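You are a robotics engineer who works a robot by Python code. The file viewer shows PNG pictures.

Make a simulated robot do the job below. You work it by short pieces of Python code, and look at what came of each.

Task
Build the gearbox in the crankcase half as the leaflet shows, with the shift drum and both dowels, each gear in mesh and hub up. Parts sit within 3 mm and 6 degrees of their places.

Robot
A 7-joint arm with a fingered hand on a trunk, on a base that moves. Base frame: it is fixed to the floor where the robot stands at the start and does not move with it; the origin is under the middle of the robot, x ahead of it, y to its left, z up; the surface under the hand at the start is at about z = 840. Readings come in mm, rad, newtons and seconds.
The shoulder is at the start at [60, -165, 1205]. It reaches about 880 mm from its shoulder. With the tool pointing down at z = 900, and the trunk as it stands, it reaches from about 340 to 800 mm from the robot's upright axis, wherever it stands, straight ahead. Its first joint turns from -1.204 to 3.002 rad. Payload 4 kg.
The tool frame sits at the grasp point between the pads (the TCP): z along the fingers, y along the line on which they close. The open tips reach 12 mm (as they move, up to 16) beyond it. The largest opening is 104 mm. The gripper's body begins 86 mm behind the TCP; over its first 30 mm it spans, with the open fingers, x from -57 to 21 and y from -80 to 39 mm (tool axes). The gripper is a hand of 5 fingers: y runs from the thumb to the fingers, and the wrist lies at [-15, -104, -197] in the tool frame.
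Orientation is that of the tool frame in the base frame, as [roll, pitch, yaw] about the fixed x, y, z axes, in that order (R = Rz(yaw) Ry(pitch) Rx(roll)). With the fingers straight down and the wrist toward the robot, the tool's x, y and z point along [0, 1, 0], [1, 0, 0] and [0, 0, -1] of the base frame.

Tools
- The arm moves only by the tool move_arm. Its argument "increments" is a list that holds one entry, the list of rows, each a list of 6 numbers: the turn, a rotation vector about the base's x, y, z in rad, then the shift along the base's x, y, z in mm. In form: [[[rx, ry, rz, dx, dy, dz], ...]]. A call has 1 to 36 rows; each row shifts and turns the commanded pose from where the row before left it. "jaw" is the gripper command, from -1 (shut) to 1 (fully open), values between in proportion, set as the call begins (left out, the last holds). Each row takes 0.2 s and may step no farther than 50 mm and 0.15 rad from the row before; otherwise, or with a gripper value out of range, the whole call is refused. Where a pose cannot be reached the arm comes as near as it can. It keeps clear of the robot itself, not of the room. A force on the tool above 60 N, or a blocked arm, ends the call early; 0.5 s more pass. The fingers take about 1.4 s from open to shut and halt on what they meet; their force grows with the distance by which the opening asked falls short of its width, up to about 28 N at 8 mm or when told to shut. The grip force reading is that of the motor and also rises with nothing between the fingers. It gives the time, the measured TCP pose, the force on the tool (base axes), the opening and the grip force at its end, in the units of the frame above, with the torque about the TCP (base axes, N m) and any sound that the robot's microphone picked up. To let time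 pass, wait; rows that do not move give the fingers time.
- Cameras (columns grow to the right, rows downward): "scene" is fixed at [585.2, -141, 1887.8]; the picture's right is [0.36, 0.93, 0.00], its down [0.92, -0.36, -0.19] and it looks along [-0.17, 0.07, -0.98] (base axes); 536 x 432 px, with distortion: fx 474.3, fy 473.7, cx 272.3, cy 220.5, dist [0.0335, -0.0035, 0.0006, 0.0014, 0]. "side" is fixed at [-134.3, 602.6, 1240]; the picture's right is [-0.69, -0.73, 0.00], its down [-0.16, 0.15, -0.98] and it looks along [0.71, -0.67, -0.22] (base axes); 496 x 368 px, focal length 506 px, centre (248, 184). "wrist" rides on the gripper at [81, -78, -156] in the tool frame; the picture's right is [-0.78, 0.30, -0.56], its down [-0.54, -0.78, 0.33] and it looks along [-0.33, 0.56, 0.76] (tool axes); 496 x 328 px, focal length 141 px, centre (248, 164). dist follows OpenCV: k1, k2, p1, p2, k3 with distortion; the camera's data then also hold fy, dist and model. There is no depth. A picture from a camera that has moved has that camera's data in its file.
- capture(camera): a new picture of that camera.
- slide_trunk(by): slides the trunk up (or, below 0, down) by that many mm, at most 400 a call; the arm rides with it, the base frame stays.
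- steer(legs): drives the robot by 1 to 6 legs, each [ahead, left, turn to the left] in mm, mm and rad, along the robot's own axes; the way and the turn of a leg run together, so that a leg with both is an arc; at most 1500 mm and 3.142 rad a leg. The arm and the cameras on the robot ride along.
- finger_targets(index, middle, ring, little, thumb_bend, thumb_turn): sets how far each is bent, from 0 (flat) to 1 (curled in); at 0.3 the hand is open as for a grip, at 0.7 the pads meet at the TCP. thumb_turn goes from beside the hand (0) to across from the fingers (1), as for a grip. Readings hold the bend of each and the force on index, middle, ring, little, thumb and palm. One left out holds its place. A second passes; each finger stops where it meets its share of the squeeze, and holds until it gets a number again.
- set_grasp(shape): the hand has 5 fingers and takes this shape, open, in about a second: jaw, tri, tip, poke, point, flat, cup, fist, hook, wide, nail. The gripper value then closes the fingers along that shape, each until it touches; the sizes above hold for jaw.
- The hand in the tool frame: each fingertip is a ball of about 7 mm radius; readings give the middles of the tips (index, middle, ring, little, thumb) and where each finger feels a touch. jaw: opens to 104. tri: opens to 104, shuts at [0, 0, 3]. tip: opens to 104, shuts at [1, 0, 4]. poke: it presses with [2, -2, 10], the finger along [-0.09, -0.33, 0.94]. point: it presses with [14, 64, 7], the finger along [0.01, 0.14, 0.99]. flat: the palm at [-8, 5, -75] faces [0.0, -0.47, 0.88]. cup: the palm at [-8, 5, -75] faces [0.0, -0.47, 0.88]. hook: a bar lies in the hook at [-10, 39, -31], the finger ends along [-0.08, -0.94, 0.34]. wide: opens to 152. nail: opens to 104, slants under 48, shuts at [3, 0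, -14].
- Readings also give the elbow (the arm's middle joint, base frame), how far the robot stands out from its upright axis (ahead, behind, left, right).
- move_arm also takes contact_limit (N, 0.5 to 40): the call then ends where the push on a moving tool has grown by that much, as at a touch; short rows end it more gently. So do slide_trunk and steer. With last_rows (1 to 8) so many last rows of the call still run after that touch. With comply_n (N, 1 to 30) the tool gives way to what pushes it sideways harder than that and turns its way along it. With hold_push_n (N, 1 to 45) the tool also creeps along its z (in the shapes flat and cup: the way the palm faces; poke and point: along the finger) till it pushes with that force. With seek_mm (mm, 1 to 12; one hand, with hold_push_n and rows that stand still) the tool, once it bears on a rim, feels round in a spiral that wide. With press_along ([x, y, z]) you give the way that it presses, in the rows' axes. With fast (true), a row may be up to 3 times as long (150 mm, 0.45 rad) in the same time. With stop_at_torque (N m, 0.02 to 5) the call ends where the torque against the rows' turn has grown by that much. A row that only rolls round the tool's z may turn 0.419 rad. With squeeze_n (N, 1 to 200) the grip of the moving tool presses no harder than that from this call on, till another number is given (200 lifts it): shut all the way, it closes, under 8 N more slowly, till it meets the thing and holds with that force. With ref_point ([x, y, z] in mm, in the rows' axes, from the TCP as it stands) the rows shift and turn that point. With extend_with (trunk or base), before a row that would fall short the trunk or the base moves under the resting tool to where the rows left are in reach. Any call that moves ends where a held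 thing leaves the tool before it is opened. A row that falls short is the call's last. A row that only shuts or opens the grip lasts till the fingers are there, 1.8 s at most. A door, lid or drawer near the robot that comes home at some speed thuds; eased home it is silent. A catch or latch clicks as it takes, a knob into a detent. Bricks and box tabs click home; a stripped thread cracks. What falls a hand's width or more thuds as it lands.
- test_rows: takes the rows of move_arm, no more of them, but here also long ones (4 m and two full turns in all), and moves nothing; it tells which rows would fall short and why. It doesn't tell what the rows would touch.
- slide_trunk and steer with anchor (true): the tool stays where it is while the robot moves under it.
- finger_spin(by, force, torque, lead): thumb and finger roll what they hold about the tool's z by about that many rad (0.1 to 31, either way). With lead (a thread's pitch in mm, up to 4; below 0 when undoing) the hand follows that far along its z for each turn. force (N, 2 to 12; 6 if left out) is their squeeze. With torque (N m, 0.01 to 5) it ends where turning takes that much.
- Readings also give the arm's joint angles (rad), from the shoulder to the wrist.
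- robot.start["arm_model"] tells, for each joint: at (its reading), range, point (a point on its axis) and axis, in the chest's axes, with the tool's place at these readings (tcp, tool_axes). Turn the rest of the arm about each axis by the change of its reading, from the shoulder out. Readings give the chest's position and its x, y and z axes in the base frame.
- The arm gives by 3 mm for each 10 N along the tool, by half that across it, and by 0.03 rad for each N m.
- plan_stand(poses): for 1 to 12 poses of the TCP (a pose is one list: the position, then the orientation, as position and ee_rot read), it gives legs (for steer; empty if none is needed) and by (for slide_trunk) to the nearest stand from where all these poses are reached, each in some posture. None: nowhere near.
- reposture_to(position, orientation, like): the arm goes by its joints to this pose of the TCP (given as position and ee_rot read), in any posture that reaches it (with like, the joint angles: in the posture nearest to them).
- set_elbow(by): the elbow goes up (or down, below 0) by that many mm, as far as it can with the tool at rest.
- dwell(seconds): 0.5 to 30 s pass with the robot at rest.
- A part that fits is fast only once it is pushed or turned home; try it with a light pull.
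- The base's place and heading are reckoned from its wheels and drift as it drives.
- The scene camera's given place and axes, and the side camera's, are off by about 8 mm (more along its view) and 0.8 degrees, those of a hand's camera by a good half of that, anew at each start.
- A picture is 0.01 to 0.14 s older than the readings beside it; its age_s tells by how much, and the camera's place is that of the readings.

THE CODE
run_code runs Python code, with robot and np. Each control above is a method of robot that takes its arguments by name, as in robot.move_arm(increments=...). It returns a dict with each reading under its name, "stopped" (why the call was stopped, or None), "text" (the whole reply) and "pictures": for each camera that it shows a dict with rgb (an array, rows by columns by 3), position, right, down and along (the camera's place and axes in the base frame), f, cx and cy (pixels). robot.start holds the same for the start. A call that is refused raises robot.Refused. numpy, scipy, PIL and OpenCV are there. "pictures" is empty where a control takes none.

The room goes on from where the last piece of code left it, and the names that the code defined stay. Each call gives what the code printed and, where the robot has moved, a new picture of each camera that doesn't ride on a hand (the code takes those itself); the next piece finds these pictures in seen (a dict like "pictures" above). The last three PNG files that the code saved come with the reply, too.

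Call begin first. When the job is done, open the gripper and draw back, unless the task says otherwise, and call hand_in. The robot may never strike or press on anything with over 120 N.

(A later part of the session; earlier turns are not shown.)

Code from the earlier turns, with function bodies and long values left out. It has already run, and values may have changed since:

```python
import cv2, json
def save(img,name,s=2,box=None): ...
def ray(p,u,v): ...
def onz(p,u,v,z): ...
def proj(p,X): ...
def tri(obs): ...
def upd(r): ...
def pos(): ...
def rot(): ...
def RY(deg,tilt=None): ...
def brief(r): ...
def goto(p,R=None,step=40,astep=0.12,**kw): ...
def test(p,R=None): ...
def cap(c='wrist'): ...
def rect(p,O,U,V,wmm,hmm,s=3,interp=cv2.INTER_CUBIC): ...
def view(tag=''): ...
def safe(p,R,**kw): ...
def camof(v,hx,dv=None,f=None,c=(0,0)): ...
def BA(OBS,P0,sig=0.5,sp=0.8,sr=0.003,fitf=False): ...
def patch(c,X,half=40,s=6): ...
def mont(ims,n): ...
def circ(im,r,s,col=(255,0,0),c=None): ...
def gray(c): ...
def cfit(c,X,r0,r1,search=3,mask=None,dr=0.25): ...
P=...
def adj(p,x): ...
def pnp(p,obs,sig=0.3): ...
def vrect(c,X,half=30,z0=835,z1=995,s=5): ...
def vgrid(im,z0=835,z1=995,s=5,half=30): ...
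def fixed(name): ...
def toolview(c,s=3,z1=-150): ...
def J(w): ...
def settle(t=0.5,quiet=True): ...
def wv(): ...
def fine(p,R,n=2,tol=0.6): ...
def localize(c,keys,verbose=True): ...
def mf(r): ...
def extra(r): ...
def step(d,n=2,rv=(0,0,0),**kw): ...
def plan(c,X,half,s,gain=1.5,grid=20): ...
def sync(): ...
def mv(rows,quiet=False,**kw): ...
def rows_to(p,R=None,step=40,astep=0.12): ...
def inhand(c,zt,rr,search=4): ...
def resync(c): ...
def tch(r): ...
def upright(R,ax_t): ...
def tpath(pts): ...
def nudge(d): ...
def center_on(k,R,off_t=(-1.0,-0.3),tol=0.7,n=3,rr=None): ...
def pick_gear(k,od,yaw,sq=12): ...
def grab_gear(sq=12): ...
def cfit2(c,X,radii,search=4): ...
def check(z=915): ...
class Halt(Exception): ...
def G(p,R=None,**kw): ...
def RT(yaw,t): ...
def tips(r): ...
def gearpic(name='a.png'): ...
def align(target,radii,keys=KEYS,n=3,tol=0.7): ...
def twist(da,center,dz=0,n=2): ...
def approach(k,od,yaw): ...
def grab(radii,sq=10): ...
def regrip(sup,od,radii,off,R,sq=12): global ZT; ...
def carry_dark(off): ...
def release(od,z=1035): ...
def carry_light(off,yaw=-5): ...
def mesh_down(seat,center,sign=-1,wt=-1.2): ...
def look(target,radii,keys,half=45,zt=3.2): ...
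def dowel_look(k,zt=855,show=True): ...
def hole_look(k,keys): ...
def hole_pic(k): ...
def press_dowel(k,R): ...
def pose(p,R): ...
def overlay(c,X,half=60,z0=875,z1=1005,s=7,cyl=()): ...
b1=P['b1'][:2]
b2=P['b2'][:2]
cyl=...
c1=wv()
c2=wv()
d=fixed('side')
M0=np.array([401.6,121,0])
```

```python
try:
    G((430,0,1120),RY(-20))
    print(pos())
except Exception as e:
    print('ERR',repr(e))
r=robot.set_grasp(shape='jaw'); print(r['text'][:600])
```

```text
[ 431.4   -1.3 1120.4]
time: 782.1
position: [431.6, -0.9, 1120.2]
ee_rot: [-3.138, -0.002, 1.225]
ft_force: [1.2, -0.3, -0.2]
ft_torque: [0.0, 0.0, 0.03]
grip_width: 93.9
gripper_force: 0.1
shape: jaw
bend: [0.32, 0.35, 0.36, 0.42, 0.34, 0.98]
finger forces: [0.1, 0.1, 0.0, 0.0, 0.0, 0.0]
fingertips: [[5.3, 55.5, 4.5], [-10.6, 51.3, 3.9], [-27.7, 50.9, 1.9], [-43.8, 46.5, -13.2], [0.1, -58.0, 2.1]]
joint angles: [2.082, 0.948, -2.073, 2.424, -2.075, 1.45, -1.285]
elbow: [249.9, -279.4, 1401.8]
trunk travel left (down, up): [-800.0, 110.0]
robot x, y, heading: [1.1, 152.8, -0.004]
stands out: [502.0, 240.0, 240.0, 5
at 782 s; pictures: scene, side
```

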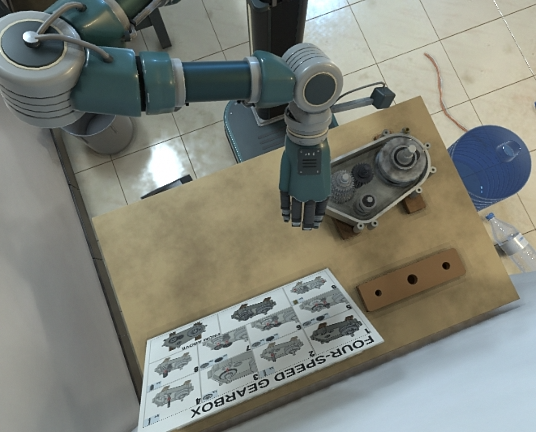

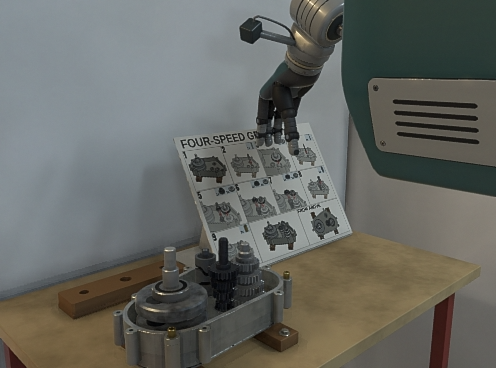

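```python
from PIL import Image
robot.dwell(seconds=3)
def grab(cam):
    r=robot.capture(camera=cam)
    return r['pictures'][cam]['rgb']
s=np.mean([grab('side').astype(float) for _ in range(4)],0).astype(np.uint8)
Image.fromarray(s[225:368,100:310]).resize((1260,858),Image.LANCZOS).save('fin_side.png')
t=np.mean([grab('scene').astype(float) for _ in range(4)],0).astype(np.uint8)
Image.fromarray(t[115:250,300:450]).resize((1050,945),Image.LANCZOS).save('fin_scene.png')
w=grab('wrist')
Image.fromarray(w).resize((1240,820),Image.LANCZOS).save('fin_wrist.png')
```

```text
at 790 s; pictures: scene, side, fin_side.png, fin_scene.png, fin_wrist.png
```

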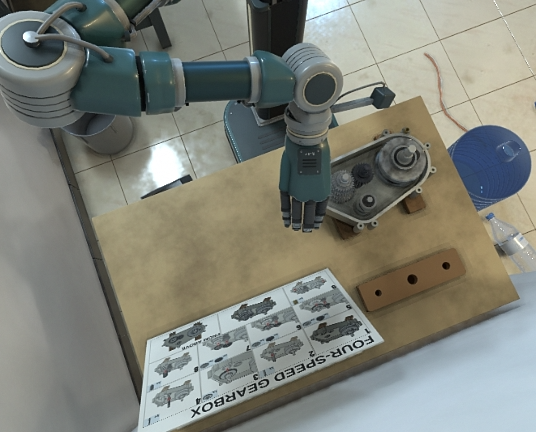

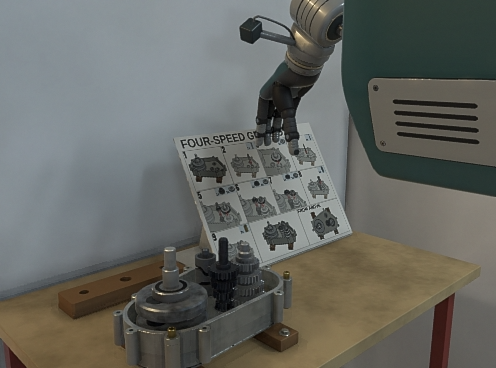

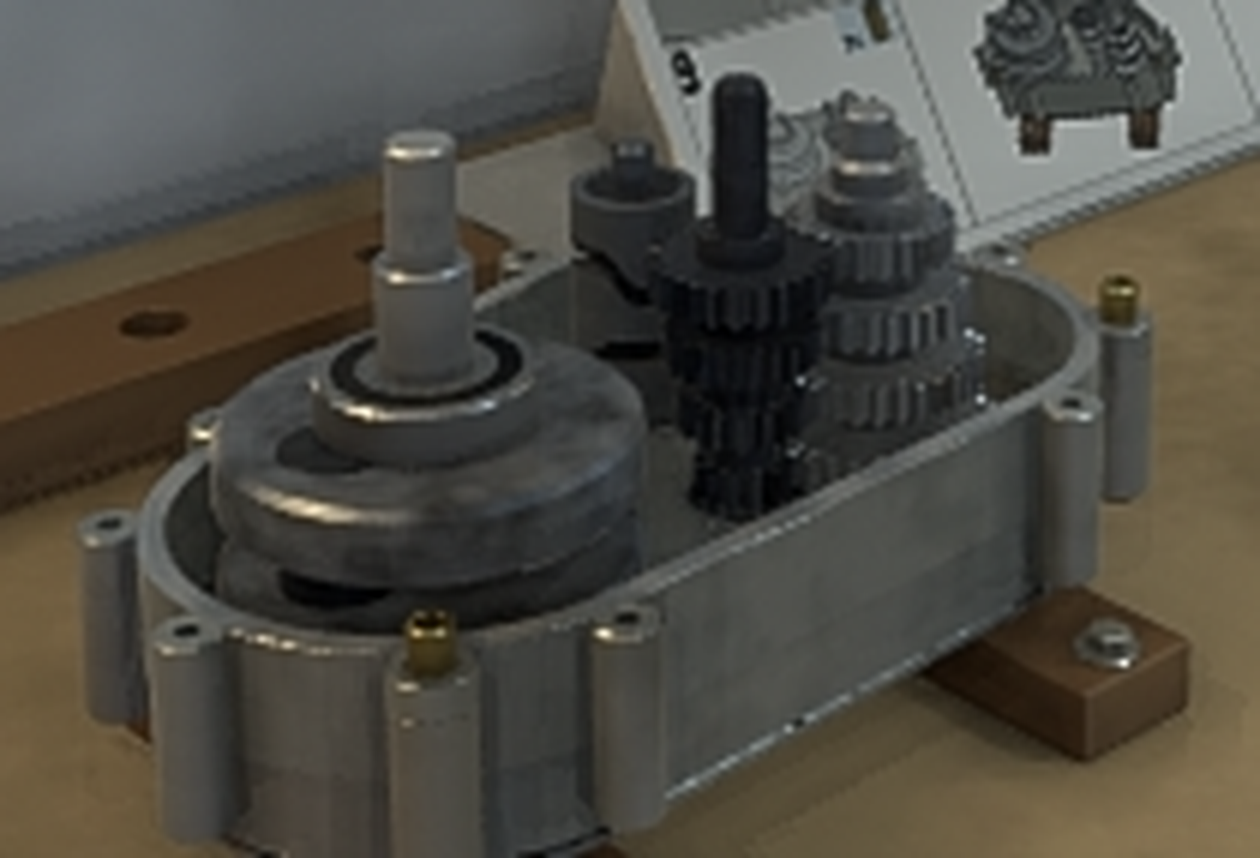

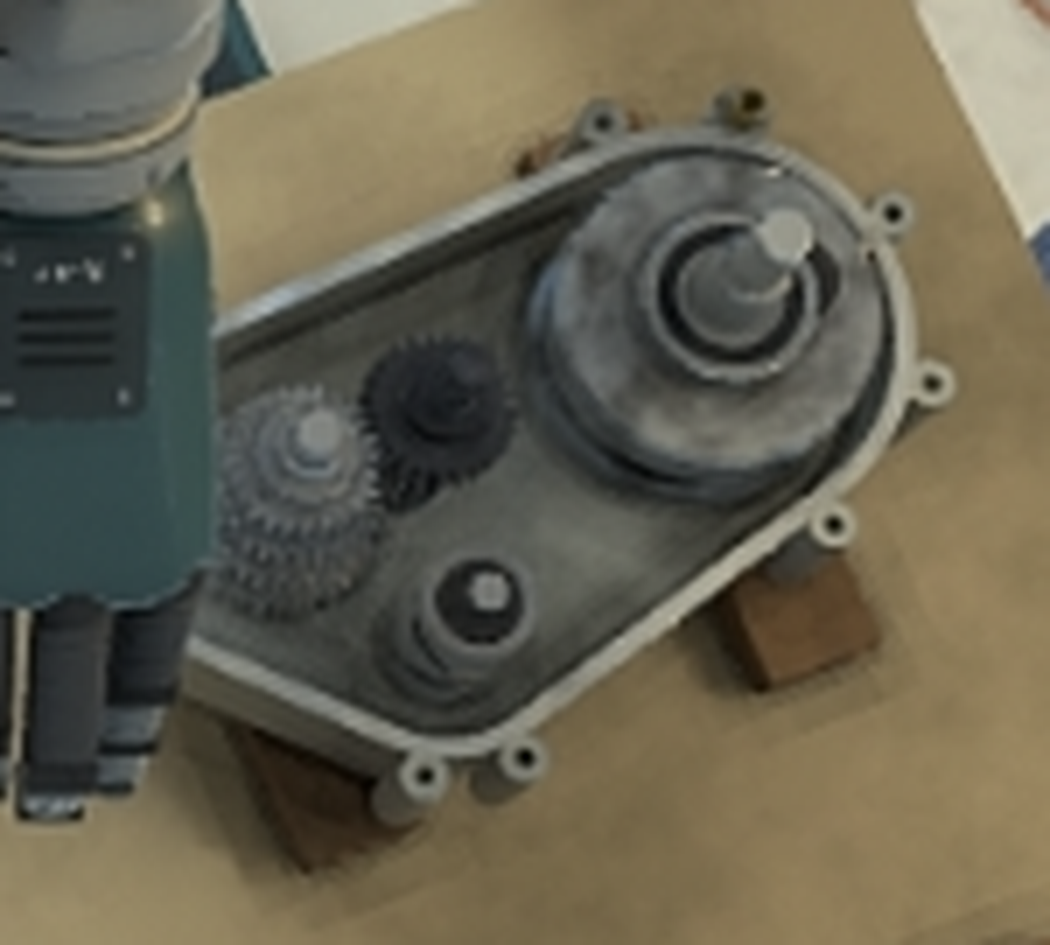

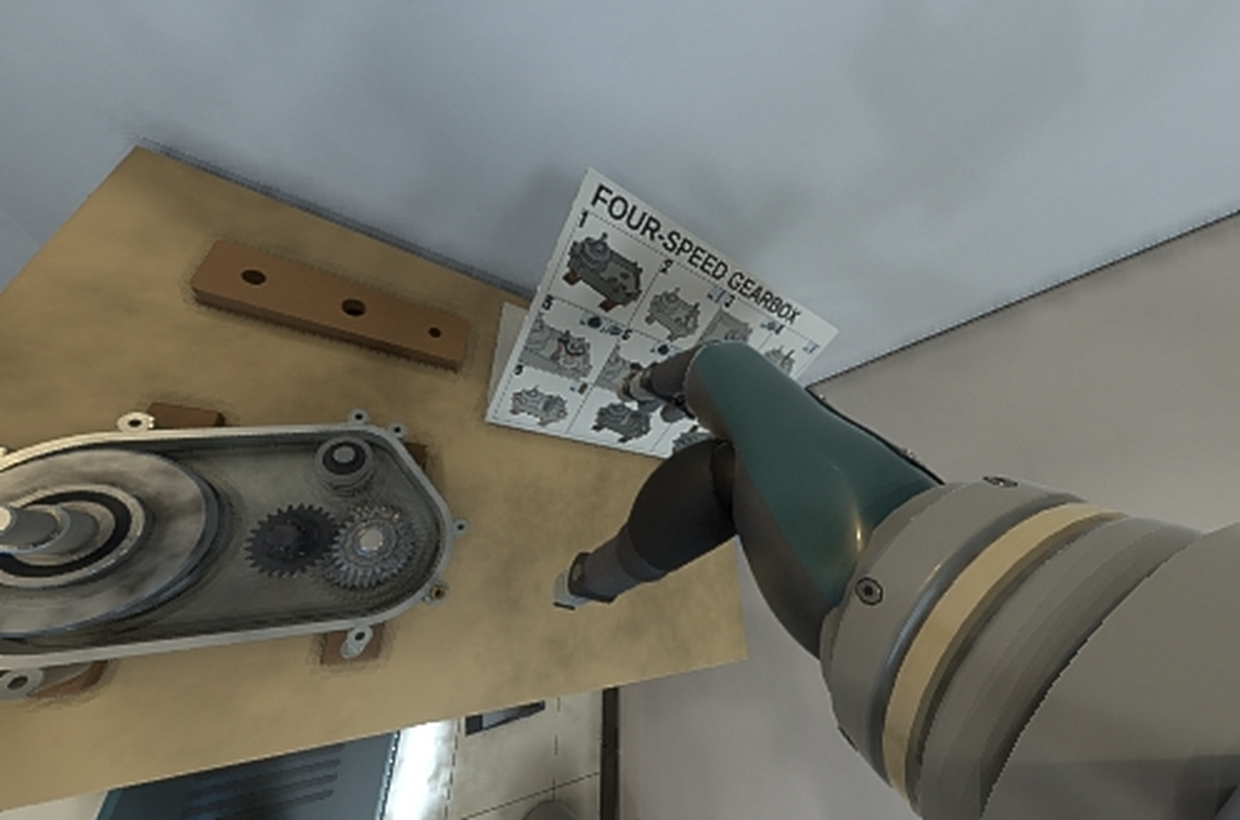

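Request:
hand_in()

```text
Handed in.
```

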